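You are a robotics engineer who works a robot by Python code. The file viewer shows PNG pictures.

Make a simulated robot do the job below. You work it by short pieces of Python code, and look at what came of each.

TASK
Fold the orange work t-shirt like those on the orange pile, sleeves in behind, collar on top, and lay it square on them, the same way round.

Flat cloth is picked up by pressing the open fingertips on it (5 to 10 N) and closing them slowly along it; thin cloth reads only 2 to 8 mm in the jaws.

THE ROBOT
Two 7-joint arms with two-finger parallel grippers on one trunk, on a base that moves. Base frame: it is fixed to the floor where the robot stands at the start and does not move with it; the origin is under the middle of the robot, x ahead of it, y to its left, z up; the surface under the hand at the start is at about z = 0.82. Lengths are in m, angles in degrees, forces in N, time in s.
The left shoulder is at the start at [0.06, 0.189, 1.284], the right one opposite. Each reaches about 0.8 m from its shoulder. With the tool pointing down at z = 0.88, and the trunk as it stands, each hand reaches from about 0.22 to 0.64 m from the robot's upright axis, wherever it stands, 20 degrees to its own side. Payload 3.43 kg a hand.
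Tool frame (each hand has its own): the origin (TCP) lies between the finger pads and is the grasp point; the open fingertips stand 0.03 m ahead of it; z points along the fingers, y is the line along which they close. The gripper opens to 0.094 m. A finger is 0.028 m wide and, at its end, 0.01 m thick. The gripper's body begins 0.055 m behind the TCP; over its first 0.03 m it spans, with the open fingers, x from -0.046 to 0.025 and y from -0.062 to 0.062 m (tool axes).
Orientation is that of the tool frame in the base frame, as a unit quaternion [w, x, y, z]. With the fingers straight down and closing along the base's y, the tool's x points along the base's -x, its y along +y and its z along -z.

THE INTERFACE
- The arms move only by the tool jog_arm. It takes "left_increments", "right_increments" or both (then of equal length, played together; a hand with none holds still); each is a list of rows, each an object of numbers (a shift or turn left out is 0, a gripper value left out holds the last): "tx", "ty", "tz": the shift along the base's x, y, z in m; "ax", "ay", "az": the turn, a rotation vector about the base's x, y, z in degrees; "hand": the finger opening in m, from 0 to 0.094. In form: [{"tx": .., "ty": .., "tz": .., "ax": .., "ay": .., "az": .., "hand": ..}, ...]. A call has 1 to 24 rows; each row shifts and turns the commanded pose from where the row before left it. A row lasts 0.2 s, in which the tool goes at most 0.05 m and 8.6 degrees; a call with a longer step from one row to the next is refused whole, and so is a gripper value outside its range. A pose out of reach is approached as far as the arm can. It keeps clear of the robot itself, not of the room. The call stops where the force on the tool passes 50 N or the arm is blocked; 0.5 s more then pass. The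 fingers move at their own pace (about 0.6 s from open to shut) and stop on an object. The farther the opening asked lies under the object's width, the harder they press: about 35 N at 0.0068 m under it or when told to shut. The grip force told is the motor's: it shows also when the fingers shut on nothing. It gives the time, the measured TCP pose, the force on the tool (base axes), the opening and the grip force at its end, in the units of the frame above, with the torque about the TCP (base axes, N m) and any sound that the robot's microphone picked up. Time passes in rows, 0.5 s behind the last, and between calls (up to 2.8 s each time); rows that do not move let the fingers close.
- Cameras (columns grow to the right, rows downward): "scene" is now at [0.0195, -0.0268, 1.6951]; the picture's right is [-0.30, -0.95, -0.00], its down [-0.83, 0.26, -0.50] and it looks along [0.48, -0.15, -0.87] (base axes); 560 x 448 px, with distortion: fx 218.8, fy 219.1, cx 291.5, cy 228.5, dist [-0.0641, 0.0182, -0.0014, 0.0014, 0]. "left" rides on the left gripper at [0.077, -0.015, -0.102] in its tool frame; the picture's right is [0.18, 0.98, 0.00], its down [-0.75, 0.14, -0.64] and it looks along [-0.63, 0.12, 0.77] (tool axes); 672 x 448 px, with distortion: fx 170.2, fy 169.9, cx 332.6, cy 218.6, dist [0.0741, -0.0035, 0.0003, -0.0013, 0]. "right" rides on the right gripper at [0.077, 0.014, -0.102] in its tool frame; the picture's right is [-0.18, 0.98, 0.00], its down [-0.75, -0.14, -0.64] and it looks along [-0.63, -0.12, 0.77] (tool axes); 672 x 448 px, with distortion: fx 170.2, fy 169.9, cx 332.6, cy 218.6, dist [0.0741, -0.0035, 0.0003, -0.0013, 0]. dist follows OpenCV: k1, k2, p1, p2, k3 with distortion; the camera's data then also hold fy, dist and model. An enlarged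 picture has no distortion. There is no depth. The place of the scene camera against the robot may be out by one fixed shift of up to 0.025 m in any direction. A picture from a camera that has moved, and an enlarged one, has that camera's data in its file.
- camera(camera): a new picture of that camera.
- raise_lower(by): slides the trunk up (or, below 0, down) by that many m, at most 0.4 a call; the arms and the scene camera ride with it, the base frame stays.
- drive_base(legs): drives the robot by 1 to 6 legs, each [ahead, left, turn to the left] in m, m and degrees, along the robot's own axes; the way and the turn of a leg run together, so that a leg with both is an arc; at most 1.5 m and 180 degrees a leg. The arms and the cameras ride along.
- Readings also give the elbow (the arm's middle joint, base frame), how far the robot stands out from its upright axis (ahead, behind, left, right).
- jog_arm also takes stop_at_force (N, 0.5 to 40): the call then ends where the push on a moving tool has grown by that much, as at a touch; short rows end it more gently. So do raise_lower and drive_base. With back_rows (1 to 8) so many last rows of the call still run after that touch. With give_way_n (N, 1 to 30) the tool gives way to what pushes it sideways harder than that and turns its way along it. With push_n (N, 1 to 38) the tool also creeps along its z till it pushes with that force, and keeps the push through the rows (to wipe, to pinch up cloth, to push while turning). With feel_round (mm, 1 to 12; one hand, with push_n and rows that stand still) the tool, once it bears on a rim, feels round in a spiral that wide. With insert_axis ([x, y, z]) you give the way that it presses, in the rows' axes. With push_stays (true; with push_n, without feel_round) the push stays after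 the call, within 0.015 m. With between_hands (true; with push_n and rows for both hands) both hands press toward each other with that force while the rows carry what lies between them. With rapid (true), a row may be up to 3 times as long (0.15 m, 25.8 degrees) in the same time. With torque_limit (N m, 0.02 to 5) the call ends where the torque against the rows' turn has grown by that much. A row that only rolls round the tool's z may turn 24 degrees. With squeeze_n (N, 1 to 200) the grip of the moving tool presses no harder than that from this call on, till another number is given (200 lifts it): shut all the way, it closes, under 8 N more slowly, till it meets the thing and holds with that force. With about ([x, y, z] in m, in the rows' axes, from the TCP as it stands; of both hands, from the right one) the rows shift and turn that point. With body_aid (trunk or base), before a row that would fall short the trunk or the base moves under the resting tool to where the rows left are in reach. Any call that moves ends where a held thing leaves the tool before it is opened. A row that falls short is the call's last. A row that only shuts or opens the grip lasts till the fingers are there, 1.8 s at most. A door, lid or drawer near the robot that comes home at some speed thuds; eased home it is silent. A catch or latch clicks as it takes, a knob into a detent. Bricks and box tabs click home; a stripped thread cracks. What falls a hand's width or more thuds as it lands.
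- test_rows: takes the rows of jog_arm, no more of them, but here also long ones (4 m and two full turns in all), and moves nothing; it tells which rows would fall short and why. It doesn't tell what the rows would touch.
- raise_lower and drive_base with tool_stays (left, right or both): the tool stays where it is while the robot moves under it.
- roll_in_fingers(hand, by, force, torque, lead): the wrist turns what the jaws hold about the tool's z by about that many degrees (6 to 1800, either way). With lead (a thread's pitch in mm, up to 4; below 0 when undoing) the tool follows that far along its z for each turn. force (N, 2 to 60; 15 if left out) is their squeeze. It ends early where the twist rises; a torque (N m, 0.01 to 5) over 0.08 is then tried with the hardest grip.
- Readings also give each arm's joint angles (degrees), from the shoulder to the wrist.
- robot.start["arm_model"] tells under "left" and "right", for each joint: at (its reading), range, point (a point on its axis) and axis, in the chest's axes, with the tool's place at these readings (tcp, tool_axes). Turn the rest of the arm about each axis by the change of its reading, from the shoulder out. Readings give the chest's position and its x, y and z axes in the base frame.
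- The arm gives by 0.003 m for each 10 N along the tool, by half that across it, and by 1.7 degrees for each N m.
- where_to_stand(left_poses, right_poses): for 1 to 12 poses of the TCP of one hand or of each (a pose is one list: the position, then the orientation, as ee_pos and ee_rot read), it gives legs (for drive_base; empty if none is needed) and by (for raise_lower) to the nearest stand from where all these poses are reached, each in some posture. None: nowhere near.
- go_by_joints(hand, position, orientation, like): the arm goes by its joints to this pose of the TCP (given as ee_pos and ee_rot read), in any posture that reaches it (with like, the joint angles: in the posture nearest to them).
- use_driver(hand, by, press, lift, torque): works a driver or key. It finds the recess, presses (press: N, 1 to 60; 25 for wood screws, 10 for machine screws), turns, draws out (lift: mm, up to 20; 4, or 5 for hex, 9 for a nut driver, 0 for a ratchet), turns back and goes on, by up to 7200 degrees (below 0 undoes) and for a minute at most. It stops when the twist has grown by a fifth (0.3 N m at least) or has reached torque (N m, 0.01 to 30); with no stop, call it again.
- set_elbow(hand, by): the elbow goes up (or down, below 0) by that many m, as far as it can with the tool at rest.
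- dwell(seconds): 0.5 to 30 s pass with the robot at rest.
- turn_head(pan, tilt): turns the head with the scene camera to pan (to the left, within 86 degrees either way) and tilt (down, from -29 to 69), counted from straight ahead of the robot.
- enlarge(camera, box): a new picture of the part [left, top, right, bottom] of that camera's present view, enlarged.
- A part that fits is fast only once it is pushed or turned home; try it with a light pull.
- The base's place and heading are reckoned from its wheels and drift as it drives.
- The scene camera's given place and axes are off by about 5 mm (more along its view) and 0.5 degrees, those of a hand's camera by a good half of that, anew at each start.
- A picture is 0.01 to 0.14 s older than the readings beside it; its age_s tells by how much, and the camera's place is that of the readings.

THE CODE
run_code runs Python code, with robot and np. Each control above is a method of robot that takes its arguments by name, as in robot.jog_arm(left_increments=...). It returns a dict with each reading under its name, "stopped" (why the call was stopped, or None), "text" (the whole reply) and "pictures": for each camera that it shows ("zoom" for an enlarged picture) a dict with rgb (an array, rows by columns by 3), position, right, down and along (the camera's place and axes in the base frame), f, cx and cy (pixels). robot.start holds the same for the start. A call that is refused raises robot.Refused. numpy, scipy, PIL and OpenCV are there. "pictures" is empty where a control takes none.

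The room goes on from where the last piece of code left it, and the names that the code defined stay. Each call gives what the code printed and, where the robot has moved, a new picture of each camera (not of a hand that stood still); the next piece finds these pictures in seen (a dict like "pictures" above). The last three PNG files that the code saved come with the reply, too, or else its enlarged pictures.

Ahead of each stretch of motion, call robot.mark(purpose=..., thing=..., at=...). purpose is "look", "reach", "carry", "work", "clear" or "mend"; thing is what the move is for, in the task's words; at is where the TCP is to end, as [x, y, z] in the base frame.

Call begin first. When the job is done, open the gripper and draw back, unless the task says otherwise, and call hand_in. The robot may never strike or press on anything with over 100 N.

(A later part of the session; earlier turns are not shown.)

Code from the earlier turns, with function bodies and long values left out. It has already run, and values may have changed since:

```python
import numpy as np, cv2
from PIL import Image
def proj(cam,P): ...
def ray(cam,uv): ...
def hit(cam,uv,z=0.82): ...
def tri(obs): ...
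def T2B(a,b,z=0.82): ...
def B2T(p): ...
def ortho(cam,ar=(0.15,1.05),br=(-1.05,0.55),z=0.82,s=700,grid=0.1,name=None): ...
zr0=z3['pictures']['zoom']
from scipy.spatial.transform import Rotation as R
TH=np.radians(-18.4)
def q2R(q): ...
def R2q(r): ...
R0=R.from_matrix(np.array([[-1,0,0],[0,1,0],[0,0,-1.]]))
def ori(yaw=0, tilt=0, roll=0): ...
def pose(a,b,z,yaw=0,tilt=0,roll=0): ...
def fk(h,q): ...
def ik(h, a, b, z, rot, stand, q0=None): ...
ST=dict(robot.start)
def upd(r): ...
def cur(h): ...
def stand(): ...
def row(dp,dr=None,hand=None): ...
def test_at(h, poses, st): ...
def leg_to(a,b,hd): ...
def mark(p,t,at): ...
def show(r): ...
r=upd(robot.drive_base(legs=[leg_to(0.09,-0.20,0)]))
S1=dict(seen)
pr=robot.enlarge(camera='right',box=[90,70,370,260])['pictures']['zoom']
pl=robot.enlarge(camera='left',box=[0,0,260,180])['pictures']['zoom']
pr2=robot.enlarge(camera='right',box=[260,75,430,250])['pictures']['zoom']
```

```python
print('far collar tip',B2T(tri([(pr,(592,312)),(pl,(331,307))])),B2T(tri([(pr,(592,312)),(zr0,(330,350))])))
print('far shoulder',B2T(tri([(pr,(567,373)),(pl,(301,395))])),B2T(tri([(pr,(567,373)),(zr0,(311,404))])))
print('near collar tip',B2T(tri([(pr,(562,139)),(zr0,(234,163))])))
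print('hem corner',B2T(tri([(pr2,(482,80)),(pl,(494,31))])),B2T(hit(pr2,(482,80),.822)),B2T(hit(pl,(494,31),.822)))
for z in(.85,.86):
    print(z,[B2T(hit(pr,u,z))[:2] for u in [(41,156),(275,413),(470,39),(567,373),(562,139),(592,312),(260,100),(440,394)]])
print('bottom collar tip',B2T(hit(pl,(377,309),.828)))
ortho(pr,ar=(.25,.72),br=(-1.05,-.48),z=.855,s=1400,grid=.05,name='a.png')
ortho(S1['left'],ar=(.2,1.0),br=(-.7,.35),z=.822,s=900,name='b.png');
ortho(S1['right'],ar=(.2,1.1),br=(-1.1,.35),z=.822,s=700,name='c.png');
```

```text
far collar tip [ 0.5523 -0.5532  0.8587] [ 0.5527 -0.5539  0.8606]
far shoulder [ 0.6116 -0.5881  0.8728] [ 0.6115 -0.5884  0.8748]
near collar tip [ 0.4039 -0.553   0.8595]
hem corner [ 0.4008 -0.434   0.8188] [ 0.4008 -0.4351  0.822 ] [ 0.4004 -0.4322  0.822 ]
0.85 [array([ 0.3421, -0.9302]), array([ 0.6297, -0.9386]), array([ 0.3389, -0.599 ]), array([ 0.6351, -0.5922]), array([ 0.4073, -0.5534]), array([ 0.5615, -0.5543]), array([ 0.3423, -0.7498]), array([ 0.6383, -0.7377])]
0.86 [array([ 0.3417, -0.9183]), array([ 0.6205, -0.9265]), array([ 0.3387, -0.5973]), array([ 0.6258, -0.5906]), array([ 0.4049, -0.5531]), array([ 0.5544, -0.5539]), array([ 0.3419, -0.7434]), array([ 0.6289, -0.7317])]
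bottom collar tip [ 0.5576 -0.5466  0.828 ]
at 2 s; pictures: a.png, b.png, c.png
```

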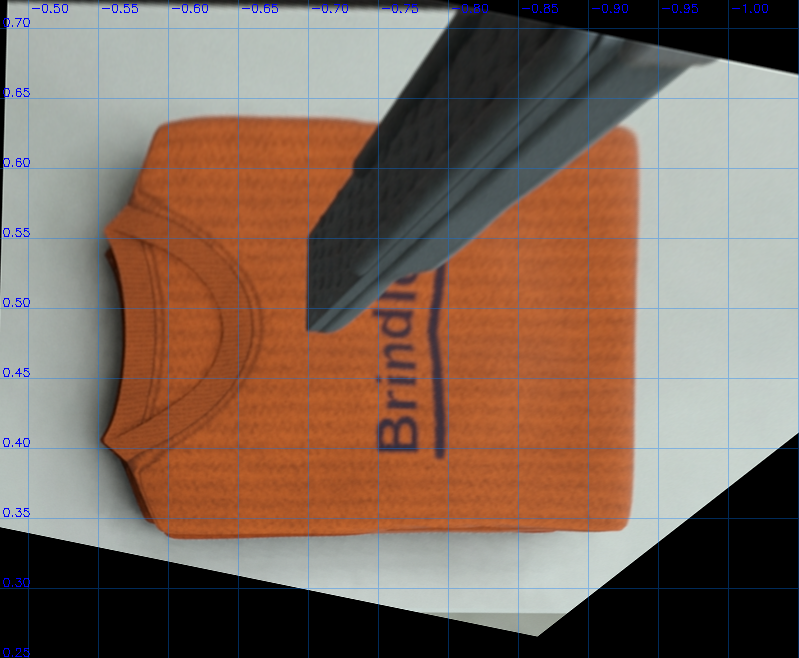

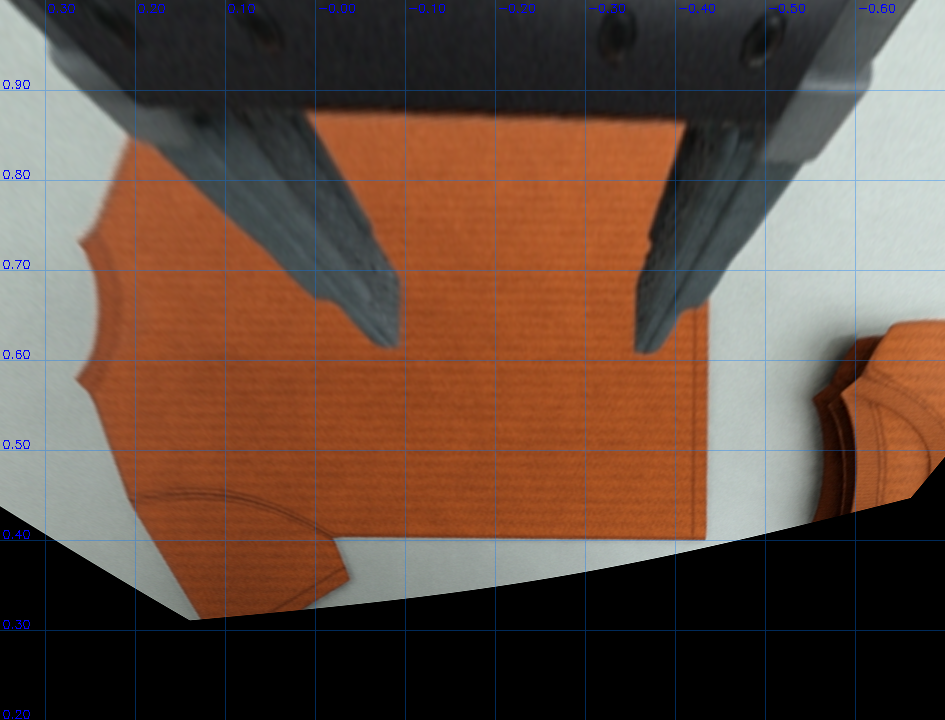

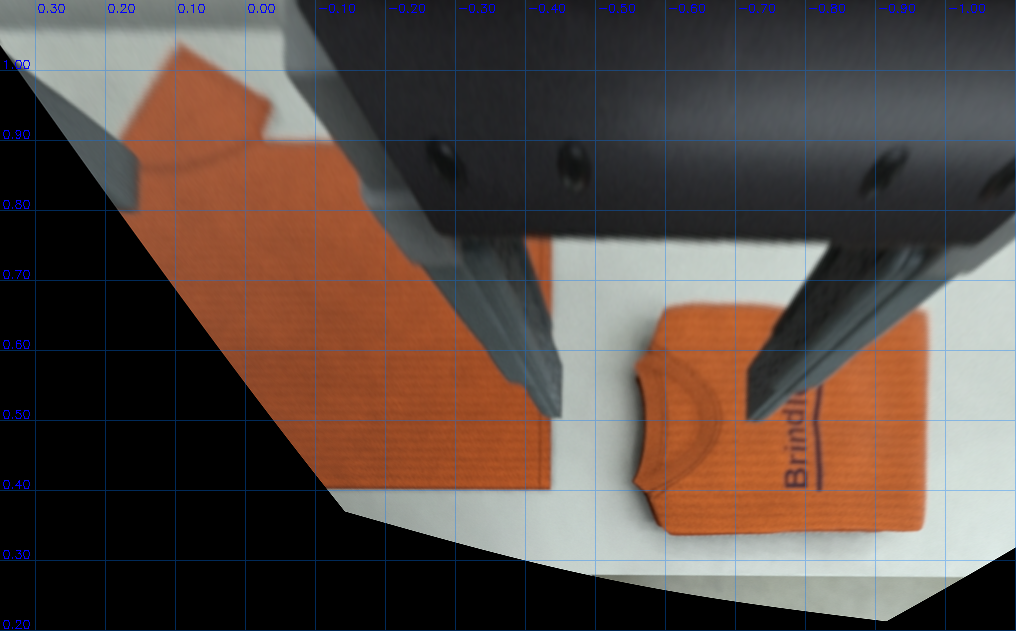

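```python
from scipy.interpolate import PchipInterpolator
def getang(h):
    # yaw, tilt, roll of present pose (table frame)
    p,ro=cur(h);M=R.from_euler('z',-np.degrees(TH),degrees=True)*ro*R0.inv()
    e=M.as_euler('YXZ',degrees=True)
    return e[2],-e[0],e[1]
def state(h,yaw_near=None):
    y,t,ro=getang(h)
    if yaw_near is not None: y+=360*round((yaw_near-y)/360)
    return np.r_[B2T(cur(h)[0]),y,t,ro]
def rows_from(h,W,hands=None):
    p,r=cur(h);rows=[]
    for i,w in enumerate(W):
        P=T2B(*w[:3]);RR=ori(*w[3:6])
        rows.append(row(P-p,RR*r.inv(),None if hands is None else hands[i]));p,r=P,RR
    return rows
def curve(h,wps,n,ts=None,ease=True):
    wps=[list(w)+[0]*(6-len(w)) for w in wps]
    W=np.array([state(h,wps[0][3])]+wps,float)
    if ts is None:
        d=np.maximum(np.linalg.norm(np.diff(W[:,:3],axis=0),axis=1)/.045,np.linalg.norm(np.diff(W[:,3:],axis=0),axis=1)/8)+1e-3
        ts=np.r_[0,np.cumsum(d)]
    ts=np.array(ts,float);ts/=ts[-1]
    u=np.arange(1,n+1)/n
    if ease: u=0.6*u+0.4*(0.5-0.5*np.cos(np.pi*u))
    return PchipInterpolator(ts,W)(u)
def chk(rows):
    return round(max(np.linalg.norm([r['tx'],r['ty'],r['tz']]) for r in rows),3),round(max(np.linalg.norm([r.get('ax',0),r.get('ay',0),r.get('az',0)]) for r in rows),1)
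def jog(L=None,Rr=None,test=False,**kw):
    a={}
    if L is not None:a['left_increments']=L
    if Rr is not None:a['right_increments']=Rr
    if test:
        print([chk(v) for v in a.values()],robot.test_rows(**a)['text']);return
    r=upd(robot.jog_arm(**a,**kw));show(r);return r
print(state('left'),state('right'))
u=np.array([.7071,.7071]);C=np.array([.4005,-.434]);OP=.046
gR=C+u*(.022+OP/2);gL=np.array([.298+OP/2,.094])
n=15
WL=curve('left',[(.39,.0,.98,-60),(*gL,.885,-90)],n);WR=curve('right',[(*gR,.885,-45)],n)
hs=[None]*4+[.08,.07,.06,OP]+[None]*(n-8)
L=rows_from('left',WL,hs);Rr=rows_from('right',WR,hs)
jog(L,Rr,test=True)
```

```text
[ 0.4989 -0.2478  1.0842 -1.0517 -0.1478  0.2092] [ 0.4077 -0.5583  1.0737 -0.8258 -0.1483  0.209 ]
[(np.float64(0.035), np.float64(7.3)), (np.float64(0.02), np.float64(3.6))] every row is in reach
at 2 s; pictures: scene
```

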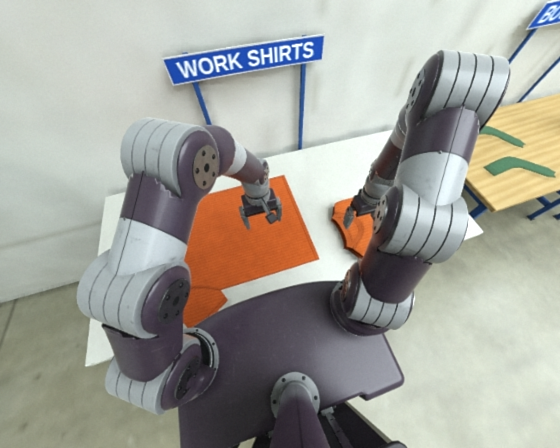

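```python
mark('reach','near sleeve and hem corner of the orange t-shirt',T2B(*gL,.853))
r=jog(L,Rr)
```

```text
t 6.3 stopped None
  left [0.32   0.0975 0.8853] z [-0. -0. -1.] y [ 1.  0. -0.] F [ 0.1  0.1 -0.1] w 0.0459 0.2 [32.7, 46.9, 44.5, 112.4, -0.2, -23.8, -121.9]
  right [ 0.4313 -0.3992  0.8866] z [ 0. -0. -1.] y [ 0.71  0.7  -0.  ] F [-0.1 -0.1  0.1] w 0.0462 0.1 [2.3, 51.6, 31.9, 104.8, 0.9, -8.4, 41.3]
  stand [ 0.0874 -0.1979 -0.5   ] chest z 1.2825
at 6 s; pictures: scene, right, left
```

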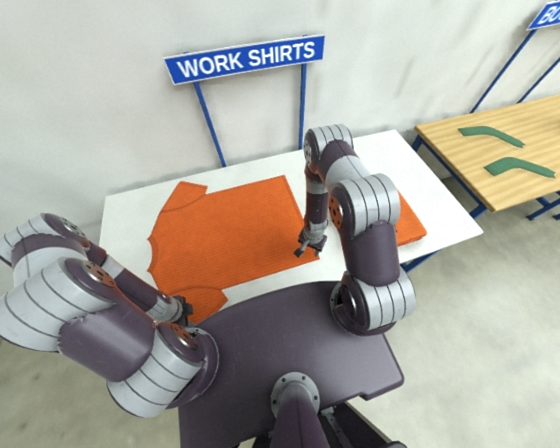

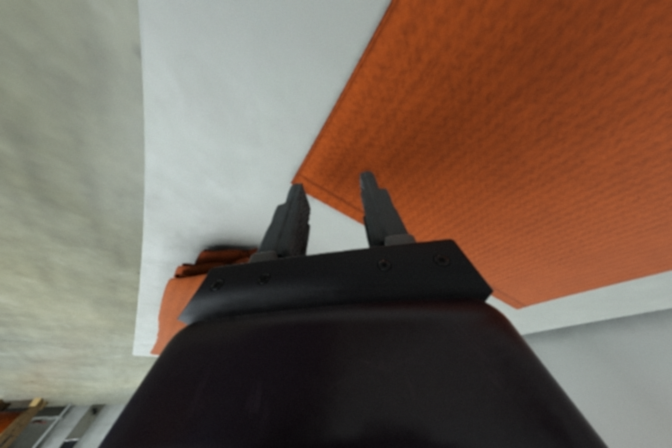

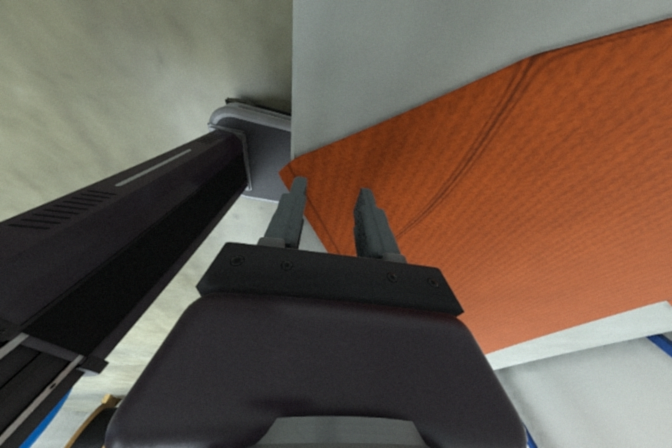

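```python
S2=dict(seen)
def tips(h,w=None,st_=None):
    p,ro=cur(h) if st_ is None else (T2B(*st_[:3]),ori(*st_[3:]))
    w=ST[h+'_grip_width'] if w is None else w
    out=[]
    for s in(1,-1):
        out.append([B2T(p+ro.apply([x,s*(w/2+y),.03])) for x,y in[(-.014,0),(.014,0),(.014,.01),(-.014,.01)]])
    return np.array(out)
def closeup(h,cam,c,half=.09,z=.823,s=3000,w=None,st_=None):
    ar=(c[0]-half,c[0]+half);br=(c[1]-half,c[1]+half)
    im=ortho(cam,ar,br,z,s,grid=.02)
    for t in tips(h,w,st_):
        cv2.polylines(im,[np.array([[(br[1]-q[1])*s,(ar[1]-q[0])*s] for q in t]).astype(np.int32)],True,(0,255,0),1)
    return im
cl=robot.enlarge(camera='left',box=[240,110,440,260])['pictures']['zoom']
cr=robot.enlarge(camera='right',box=[240,110,440,260])['pictures']['zoom']
sc=robot.enlarge(camera='scene',box=[130,160,340,330])['pictures']['zoom']
Image.fromarray(np.hstack([closeup('left',cl,(.33,.09)),closeup('right',cr,(.43,-.40))])).save('a.png')
ortho(sc,ar=(.2,1.12),br=(-.6,.4),z=.822,s=900,name='b.png');
```

```text
at 6 s; pictures: a.png, b.png
```

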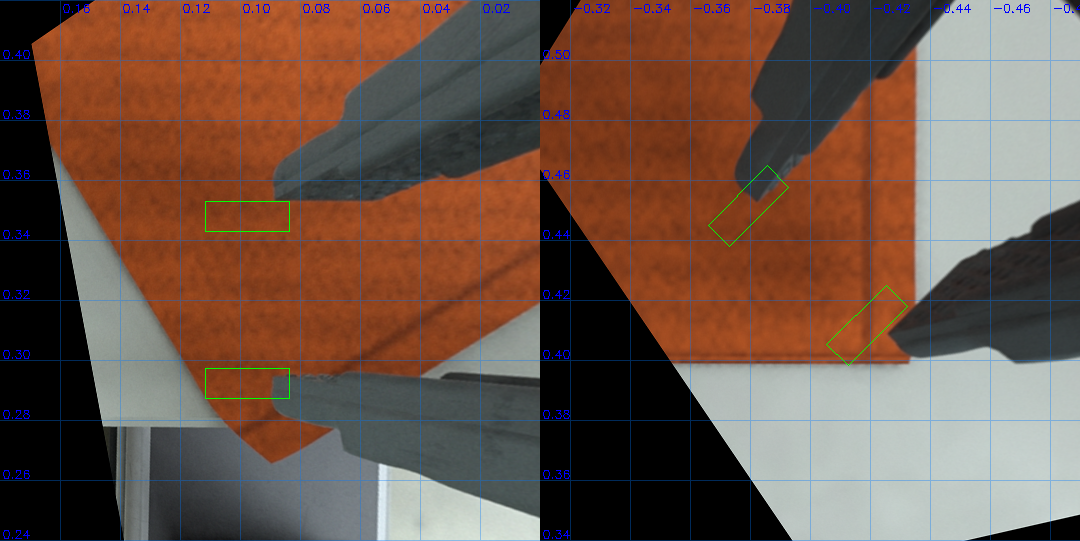

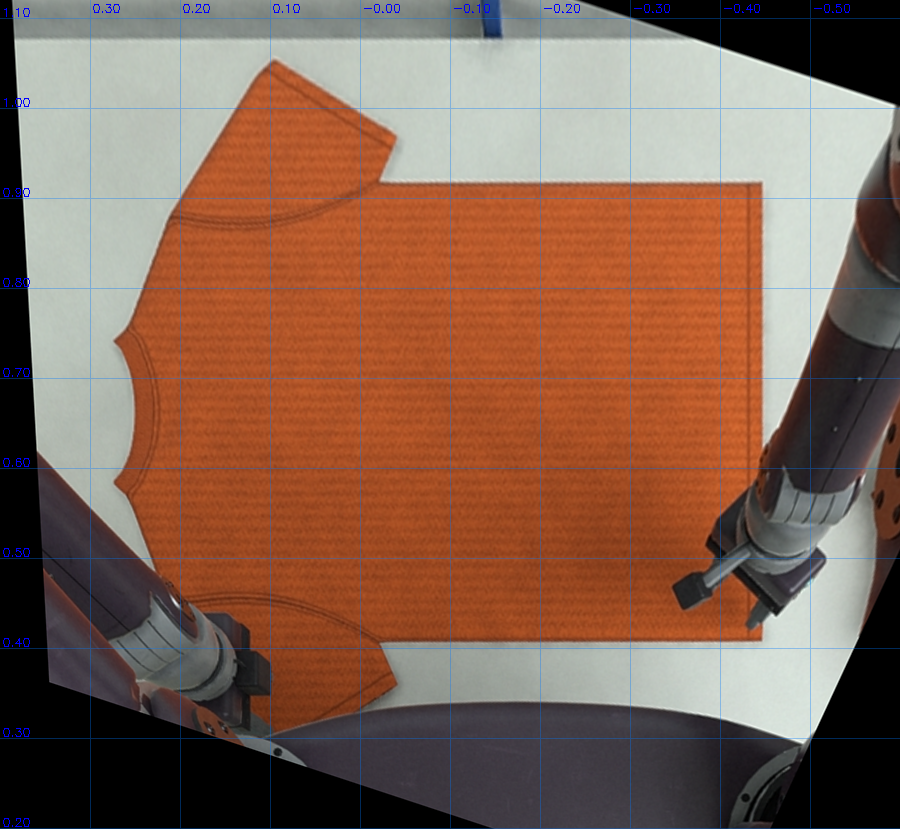

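```python
gL=np.array([.322,.094]);gR=gR+np.array([0.0,0.001])
mark('reach','near sleeve and hem corner of the orange t-shirt',T2B(*gL,.853))
r=jog(rows_from('left',curve('left',[(*gL,.860,-90)],3)),rows_from('right',curve('right',[(*gR,.860,-45)],3)))
Z=[{'tx':0.}]*4
r=jog(Z,Z,push_n=7);print(r['text'][-400:])
```

```text
t 7.2 stopped None
  left [0.3216 0.0938 0.8604] z [-0. -0. -1.] y [ 1. -0. -0.] F [0.2 0.2 0. ] w 0.0459 0.1 [31.5, 52.0, 45.2, 107.7, -0.2, -24.9, -120.8]
  right [ 0.4327 -0.4013  0.8605] z [-0. -0. -1.] y [ 0.7   0.71 -0.  ] F [0.1 0.  0.1] w 0.0462 0.0 [2.8, 56.6, 32.2, 100.4, 1.0, -9.2, 40.4]
  stand [ 0.0874 -0.1979 -0.5   ] chest z 1.2826
t 8.4 stopped None
  left [0.3218 0.0937 0.8544] z [ 0. -0. -1.] y [1. 0. 0.] F [1.  0.5 4. ] w 0.0459 0.0 [31.5, 53.3, 45.4, 106.4, -0.2, -25.2, -120.8]
  right [ 0.4315 -0.4019  0.8522] z [-0. -0. -1.] y [ 0.7   0.71 -0.  ] F [0.4 0.1 0.5] w 0.0462 0.0 [2.8, 58.2, 32.4, 99.1, 1.0, -9.7, 40.3]
  stand [ 0.0874 -0.1979 -0.5   ] chest z 1.2827
turn about the tool's z of: [50.0, -290.0]
right joints allow a turn about the tool's z of: [130.0, -210.0]
trunk travel left (down, up): [-0.856, 0.134]
robot x, y, heading: [0.0205, -0.2154, -18.9]
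stands out: [0.42, 0.25, 0.41, 0.26]
chest position: [0.0258, -0.2139, 1.2827]
chest axes: [[0.9457, -0.3251, -0.0014], [0.3251, 0.9457, -0.0002], [0.0014, -0.0002, 1.0]]
head pan, tilt: [-17.7, 60.0]
at 8 s; pictures: scene, right, left
```

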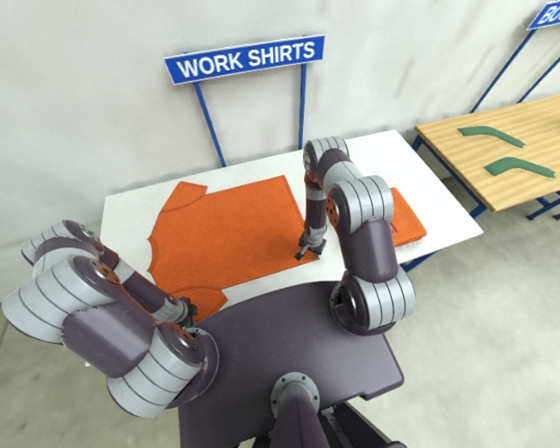

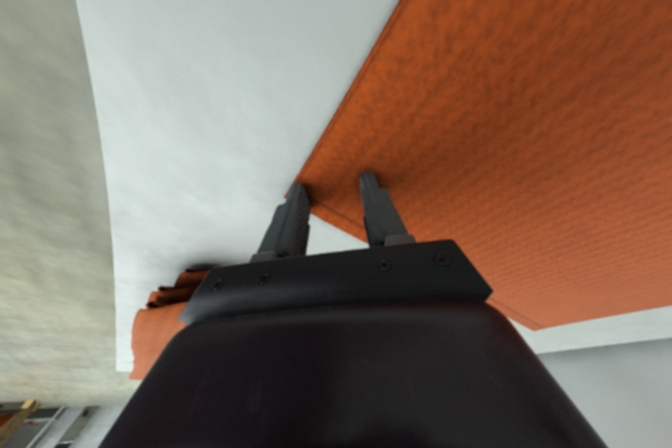

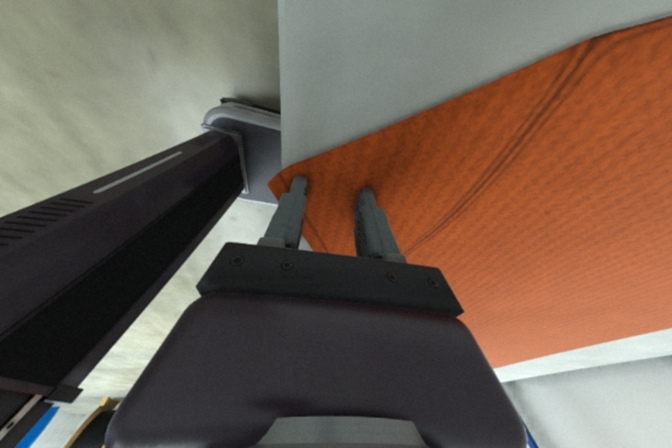

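```python
def close_rows(d,op,n=8,pre=4):
    # d: table-frame direction toward the finger that is to stay put (length 0..1)
    v=T2B(d[0],d[1],0)*(op-.004)/2/n
    return [{'tx':0.}]*pre+[row(v,None,max(0,op*(1-(i+1)/n))) for i in range(n)]+[{'tx':0.}]*2
r=jog(close_rows((1,0),OP,pre=5),close_rows(u,OP,pre=5),push_n=7)
cl=robot.enlarge(camera='left',box=[240,110,440,260])['pictures']['zoom']
cr=robot.enlarge(camera='right',box=[240,110,440,260])['pictures']['zoom']
```

```text
t 11.6 stopped None
  left [0.3419 0.0933 0.8542] z [-0.01 -0.   -1.  ] y [ 1.    0.   -0.01] F [-1.   0.4  6.7] w 0.0046 5.2 [28.2, 53.5, 43.2, 104.6, 0.6, -20.9, -118.2]
  right [ 0.4462 -0.3873  0.851 ] z [-0. -0. -1.] y [ 0.71  0.71 -0.  ] F [-0.4 -0.7  4.1] w 0.0043 4.2 [-0.1, 59.1, 31.0, 96.6, 0.9, -6.6, 43.6]
  stand [ 0.0873 -0.1979 -0.5   ] chest z 1.2824
at 12 s; pictures: scene, right, left, 046_zoom.png, 047_zoom.png
```

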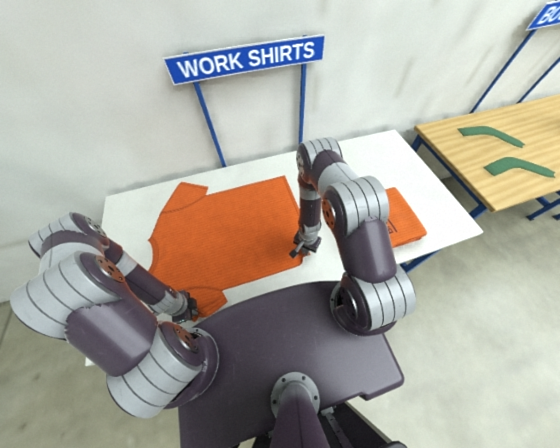

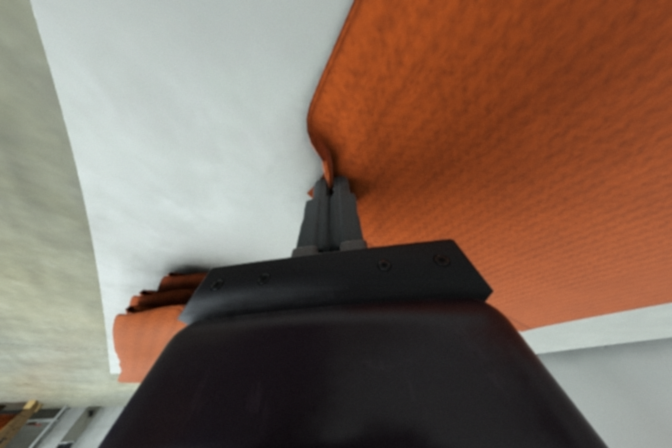

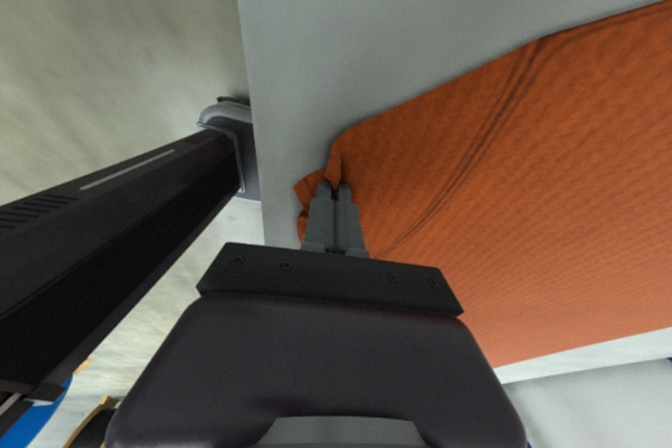

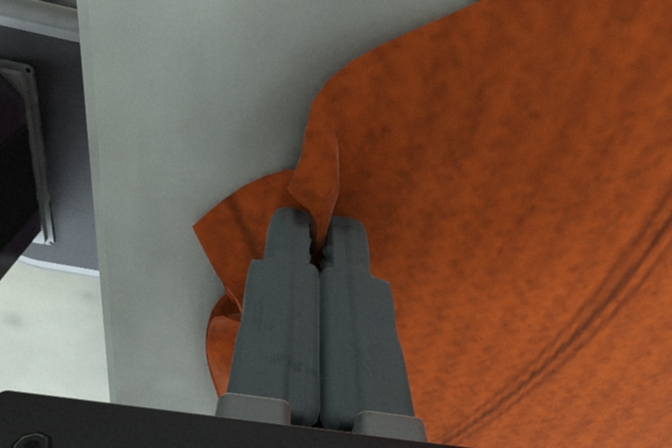

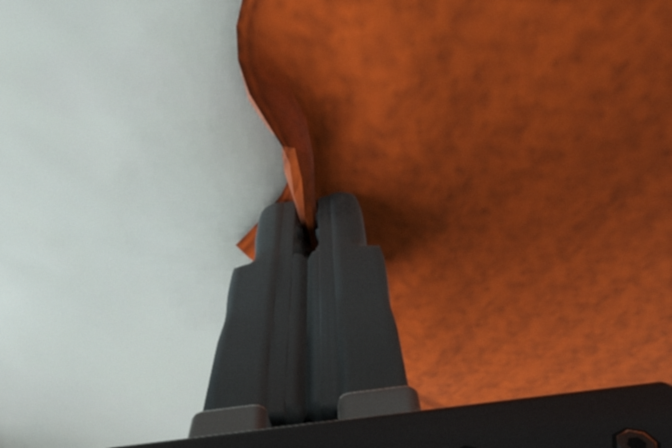

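```python
def arc(s0,a1,ths,z1,yaw1,b1=None,tilt1=None,kk=.13):
    d=(a1-s0[0])/2;W=[]
    for t in ths:
        k=1-kk*np.sin(2*t)**2-.04*np.sin(t)**2;f=t/np.pi
        W.append([s0[0]+d-d*np.cos(t)*k,s0[1]+(0 if b1 is None else (b1-s0[1])*f),s0[2]+(z1-s0[2])*f+abs(d)*np.sin(t)*k,s0[3]+(yaw1-s0[3])*f,s0[4]+(0 if tilt1 is None else (tilt1-s0[4])*f),s0[5]*(1-f)])
    return np.array(W)
sL=state('left');sR=state('right');sL[4:]=0;sR[4:]=0
ths=np.radians(np.r_[4,np.linspace(11,180,21)])
AL=arc(sL,.672,ths,.868,-90);AR=arc(sR,.570,ths,.866,-135)
jog(rows_from('left',AL),rows_from('right',AR),test=True)
mark('work','fold the near side of the orange t-shirt in',T2B(*AL[-1,:3]))
r=jog(rows_from('left',AL[:16],[0]*16),rows_from('right',AR[:16],[0]*16))
sc=robot.enlarge(camera='scene',box=[130,160,340,330])['pictures']['zoom']
```

```text
[(np.float64(0.025), np.float64(0.6)), (np.float64(0.01), np.float64(4.2))] every row is in reach
t 15.4 stopped None
  left [0.5967 0.0936 0.9702] z [ 0.01  0.   -1.  ] y [1.   0.   0.01] F [ 0.3 -0.1 -0.4] w 0.0046 5.4 [13.4, 54.1, 16.2, 80.7, 0.1, 28.3, -102.9]
  right [ 0.5415 -0.3862  0.9005] z [ 0.  0. -1.] y [ 0.94 -0.33  0.  ] F [0.1 0.3 0.1] w 0.0043 4.5 [-0.2, 59.0, 18.8, 90.0, 1.0, 11.7, 108.0]
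  stand [ 0.0874 -0.1979 -0.5   ] chest z 1.2823
at 16 s; pictures: scene, right, left, 051_zoom.png
```

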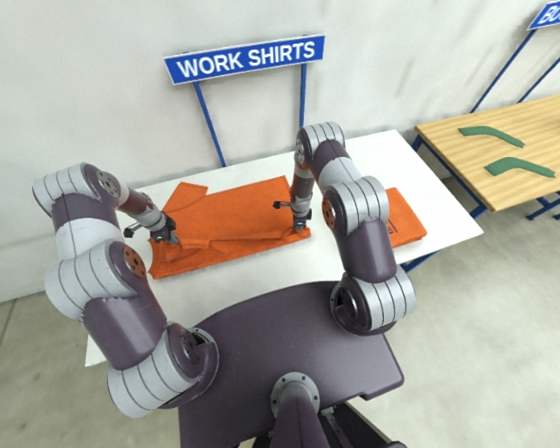

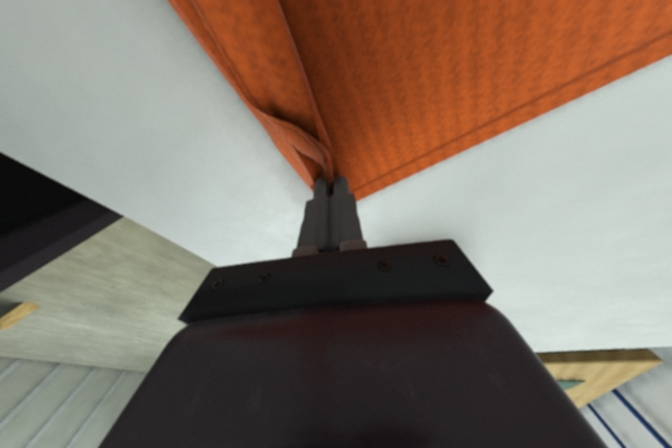

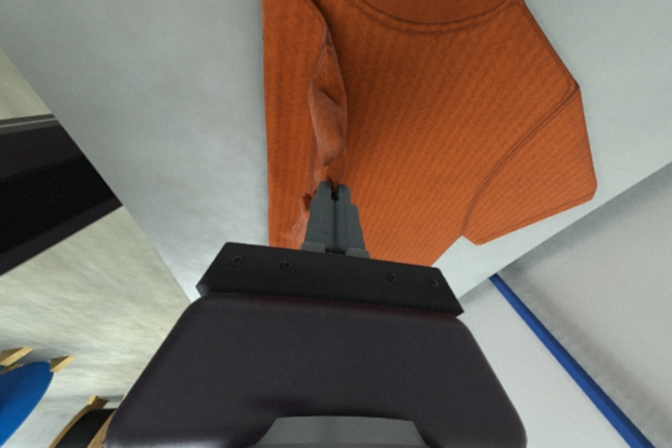

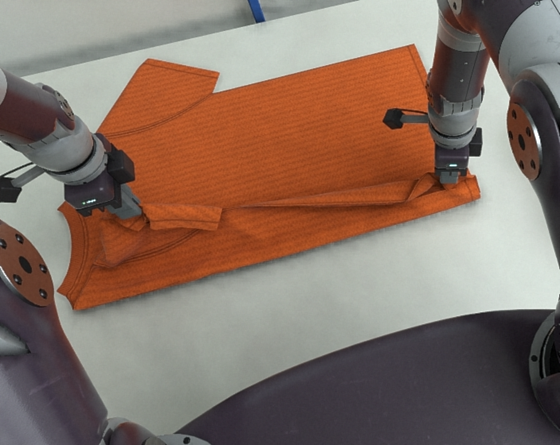

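```python
def fix(cam):
    c=dict(cam);c['position']=cam['position']+T2B(0,.005,-.021);return c
ortho(fix(sc),ar=(.35,1.1),br=(-.55,.35),z=.824,s=1100,grid=.05,name='a.png');
ortho(seen['left'],ar=(.35,1.1),br=(-.55,.35),z=.824,s=1100,grid=.05,name='b.png');
```

```text
at 16 s; pictures: a.png, b.png
```

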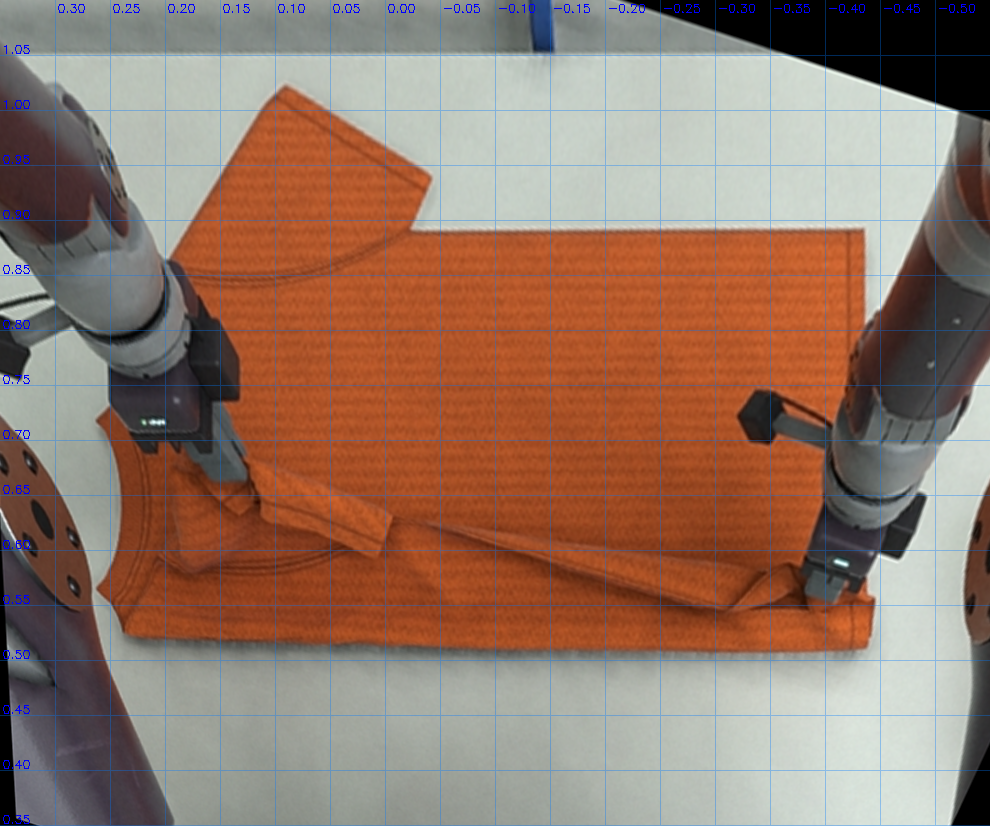

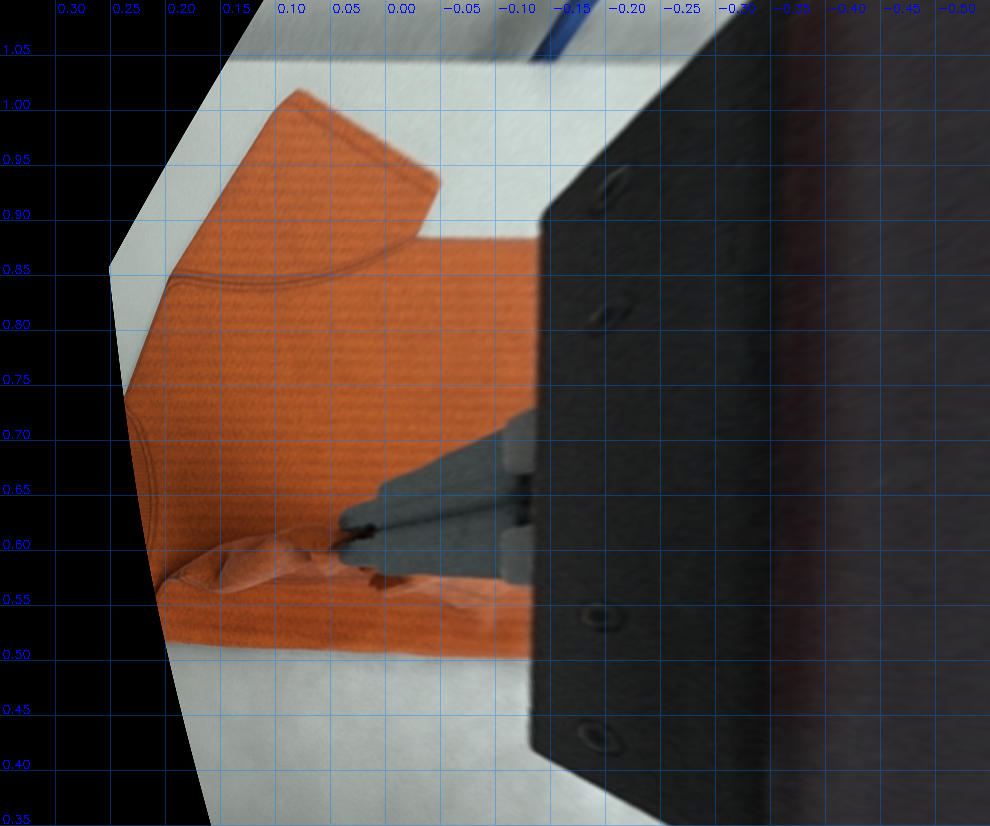

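```python
AL[16:,0]-=np.linspace(0,.004,6)
r=jog(rows_from('left',AL[16:]),rows_from('right',AR[16:]))
sc=robot.enlarge(camera='scene',box=[130,160,340,330])['pictures']['zoom']
ortho(fix(sc),ar=(.35,1.1),br=(-.55,.35),z=.824,s=1100,grid=.05,name='a.png');
```

```text
t 18.0 stopped None
  left [0.6682 0.0932 0.8684] z [-0.  0. -1.] y [ 1.  0. -0.] F [ 0.  -0.1  0.2] w 0.0046 5.2 [11.5, 86.8, 5.0, 45.9, -0.2, 42.3, -100.7]
  right [ 0.5704 -0.3881  0.8657] z [-0.   -0.01 -1.  ] y [ 0.71 -0.71  0.  ] F [0.3 0.3 0. ] w 0.0043 4.4 [-0.3, 68.4, 16.1, 78.9, -1.5, 16.4, 136.1]
  stand [ 0.0874 -0.1979 -0.5   ] chest z 1.2823
at 18 s; pictures: scene, right, left, a.png
```

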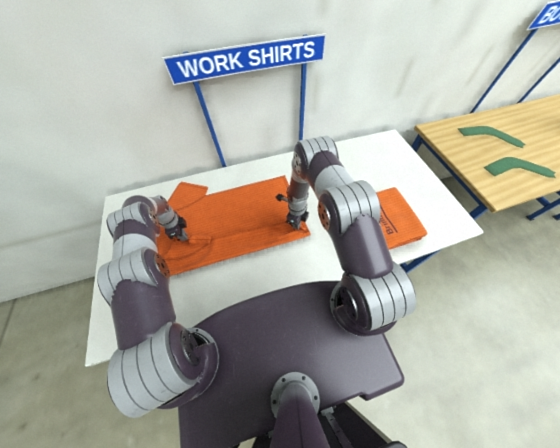

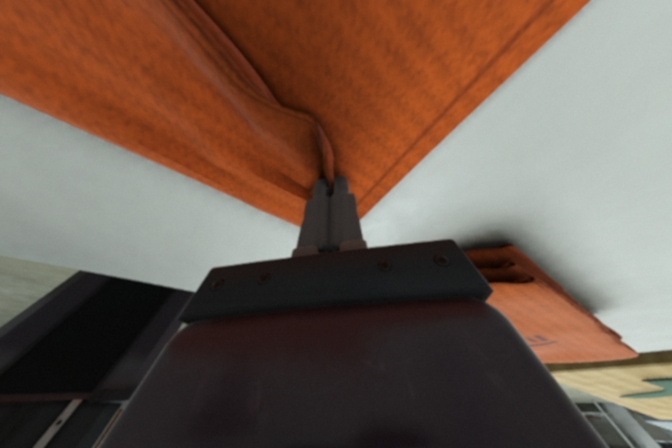

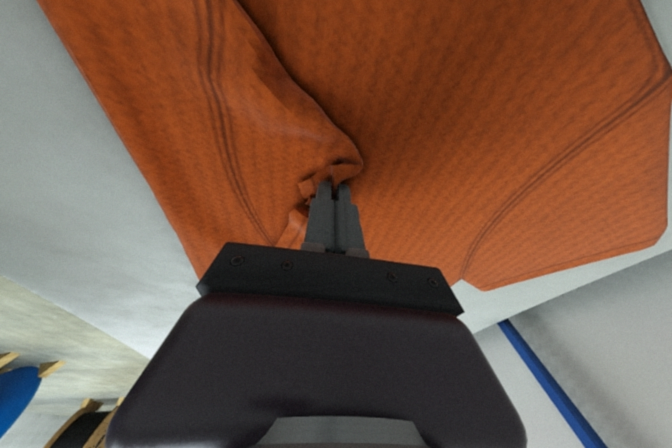

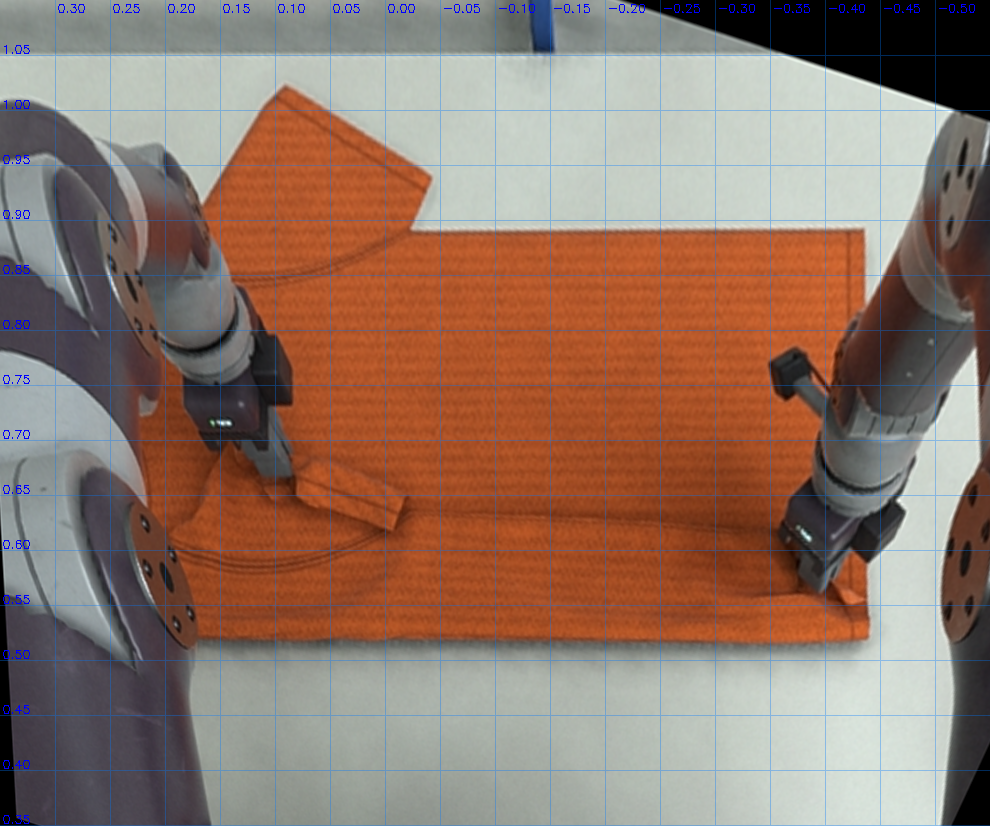

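```python
WL=curve('left',[(.683,.093,.868,-90,0),(.725,.093,.872,-90,6),(.735,.09,.90,-75,10),(.70,.085,.96,-45,10)],11,ts=[0,2,5,7,11],ease=False)
WR=curve('right',[(.581,-.399,.866,-135),(.61,-.425,.869,-135),(.625,-.43,.90,-130),(.64,-.41,.96,-120)],11,ts=[0,2,5,7,11],ease=False)
hs=[.016,.03,None,None,None,None,None,.038,OP,None,None]
L=rows_from('left',WL,hs);Rr=rows_from('right',WR,hs);jog(L,Rr,test=True)
```

```text
[(np.float64(0.022), np.float64(9.5)), (np.float64(0.02), np.float64(3.1))] every row is in reach
at 18 s; pictures: scene
```

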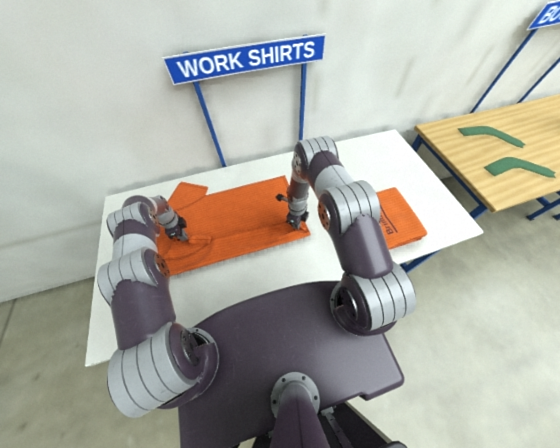

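```python
WL=curve('left',[(.683,.093,.868,-90,0),(.725,.093,.872,-90,6),(.738,.088,.90,-95,10),(.72,.06,.95,-110,10)],11,ts=[0,2,5,7.5,11],ease=False)
WR=curve('right',[(.581,-.399,.866,-135),(.61,-.425,.869,-135),(.625,-.43,.90,-135),(.63,-.41,.95,-135)],11,ts=[0,2,5,7.5,11],ease=False)
L=rows_from('left',WL,hs);Rr=rows_from('right',WR,hs)
mark('clear','near side of the orange t-shirt',T2B(*WL[-1,:3]))
r=jog(L,Rr)
sc=robot.enlarge(camera='scene',box=[130,160,340,330])['pictures']['zoom']
ortho(fix(sc),ar=(.35,1.1),br=(-.55,.35),z=.826,s=1100,grid=.05,name='a.png');
```

```text
t 21.2 stopped None
  left [0.7189 0.0603 0.949 ] z [ 0.17 -0.   -0.98] y [ 0.92 -0.35  0.16] F [ 0.6 -0.1  0. ] w 0.0462 0.1 [7.9, 75.4, 3.9, 55.4, 2.7, 35.4, -119.6]
  right [ 0.6299 -0.4099  0.9503] z [-0.  0. -1.] y [ 0.7  -0.71 -0.  ] F [ 0.3 -0.1 -0.1] w 0.0462 0.1 [2.5, 63.8, 9.4, 74.1, 0.1, 32.7, 132.2]
  stand [ 0.0873 -0.1979 -0.5   ] chest z 1.2822
at 21 s; pictures: scene, right, left, a.png
```

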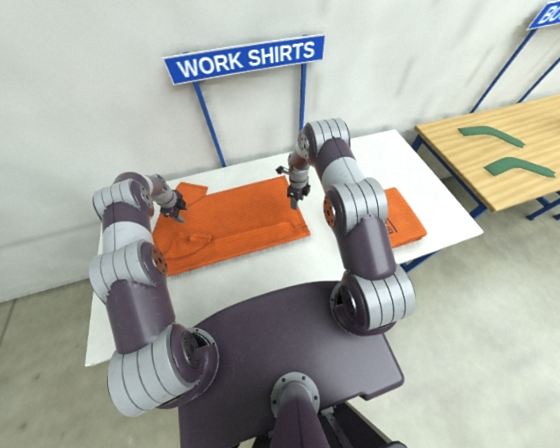

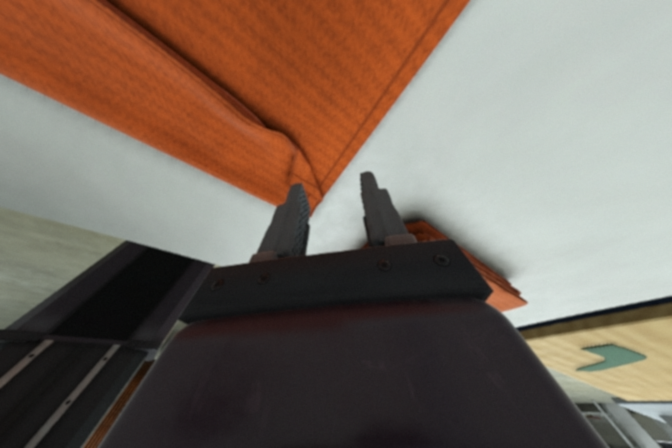

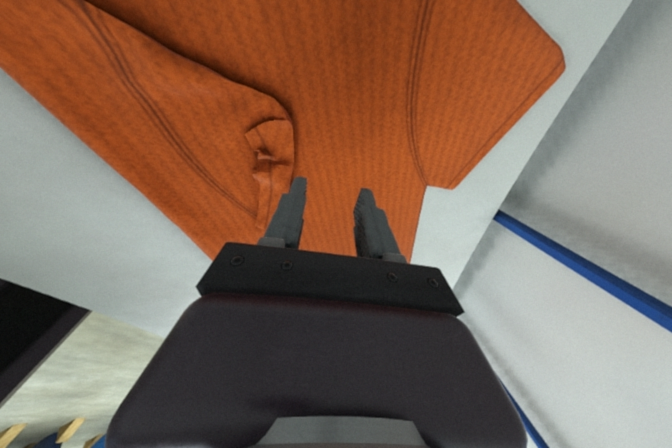

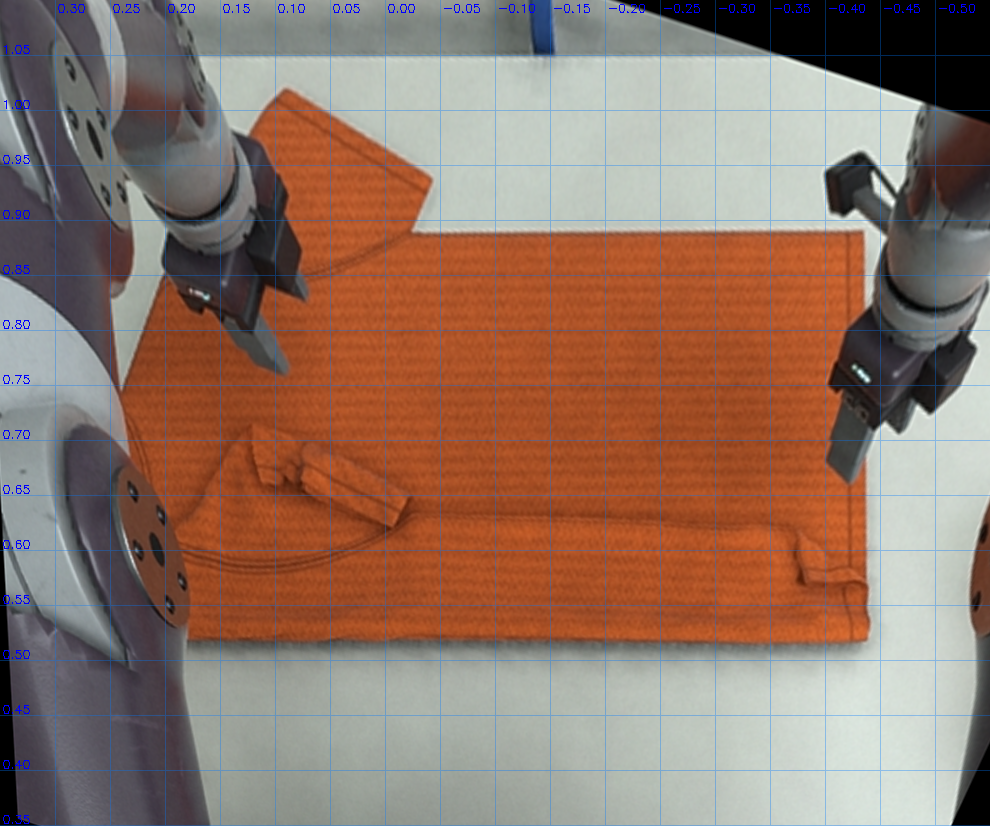

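```python
S3=dict(seen)
cl=robot.enlarge(camera='left',box=[170,70,350,250])['pictures']['zoom']
cr=robot.enlarge(camera='right',box=[210,100,370,230])['pictures']['zoom']
cc=robot.enlarge(camera='right',box=[0,220,260,448])['pictures']['zoom']
for st in [(0.30,-0.2,0,-0.08),(0.32,-0.2,0,-0.1),(0.33,-0.2,0,-0.1)]:
    print(st)
    for P in [(.951,.044,.853,ori(-122,0)),(.951,.044,.853,ori(-122,0)*R.from_euler('y',-10,degrees=True)),(.951,.044,.853,ori(-122,0)*R.from_euler('y',-18,degrees=True)),(.935,.02,.853,ori(-122,0))]:
        print('  ',P[:3],B2T(P[3].apply([0,0,1])).round(2),*ik('left',*P,st))
```

```text
(0.3, -0.2, 0, -0.08)
   (0.951, 0.044, 0.853) [ 0.  0. -1.] 25.5 [   5.   94.  -12.   42.   -0.   53. -127.]
   (0.951, 0.044, 0.853) [-0.09 -0.15 -0.98] 49.9 [   8.   92.  -12.   47.    9.   53. -135.]
   (0.951, 0.044, 0.853) [-0.16 -0.26 -0.95] 55.0 [  11.  103.  -12.   23. -162.  -74.   42.]
   (0.935, 0.02, 0.853) [ 0.  0. -1.] 70.7 [   7.   87.  -12.   62. -162.  -39.   37.]
(0.32, -0.2, 0, -0.1)
   (0.951, 0.044, 0.853) [ 0.  0. -1.] 11.4 [   5.   90.  -12.   48.   -0.   53. -127.]
   (0.951, 0.044, 0.853) [-0.09 -0.15 -0.98] 36.9 [   8.   88.  -12.   53.    9.   53. -135.]
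   (0.951, 0.044, 0.853) [-0.16 -0.26 -0.95] 39.0 [  11.  101.  -12.   24. -162.  -77.   42.]
   (0.935, 0.02, 0.853) [ 0.  0. -1.] 0.0 [   3.   91.  -18.   54.   -0.   53. -125.]
(0.33, -0.2, 0, -0.1)
   (0.951, 0.044, 0.853) [ 0.  0. -1.] 19.8 [   5.   69.   30.   26.   -0.   53. -127.]
   (0.951, 0.044, 0.853) [-0.09 -0.15 -0.98] 47.9 [  11.   90.  -12.   49. -162.  -58.   38.]
   (0.951, 0.044, 0.853) [-0.16 -0.26 -0.95] 53.6 [  10.   86.  -12.   58.   16.   53. -141.]
   (0.935, 0.02, 0.853) [ 0.  0. -1.] 14.2 [   3.   82.  -11.   66.   -0.   42. -125.]
at 21 s; pictures: 061_zoom.png, 062_zoom.png, 063_zoom.png
```

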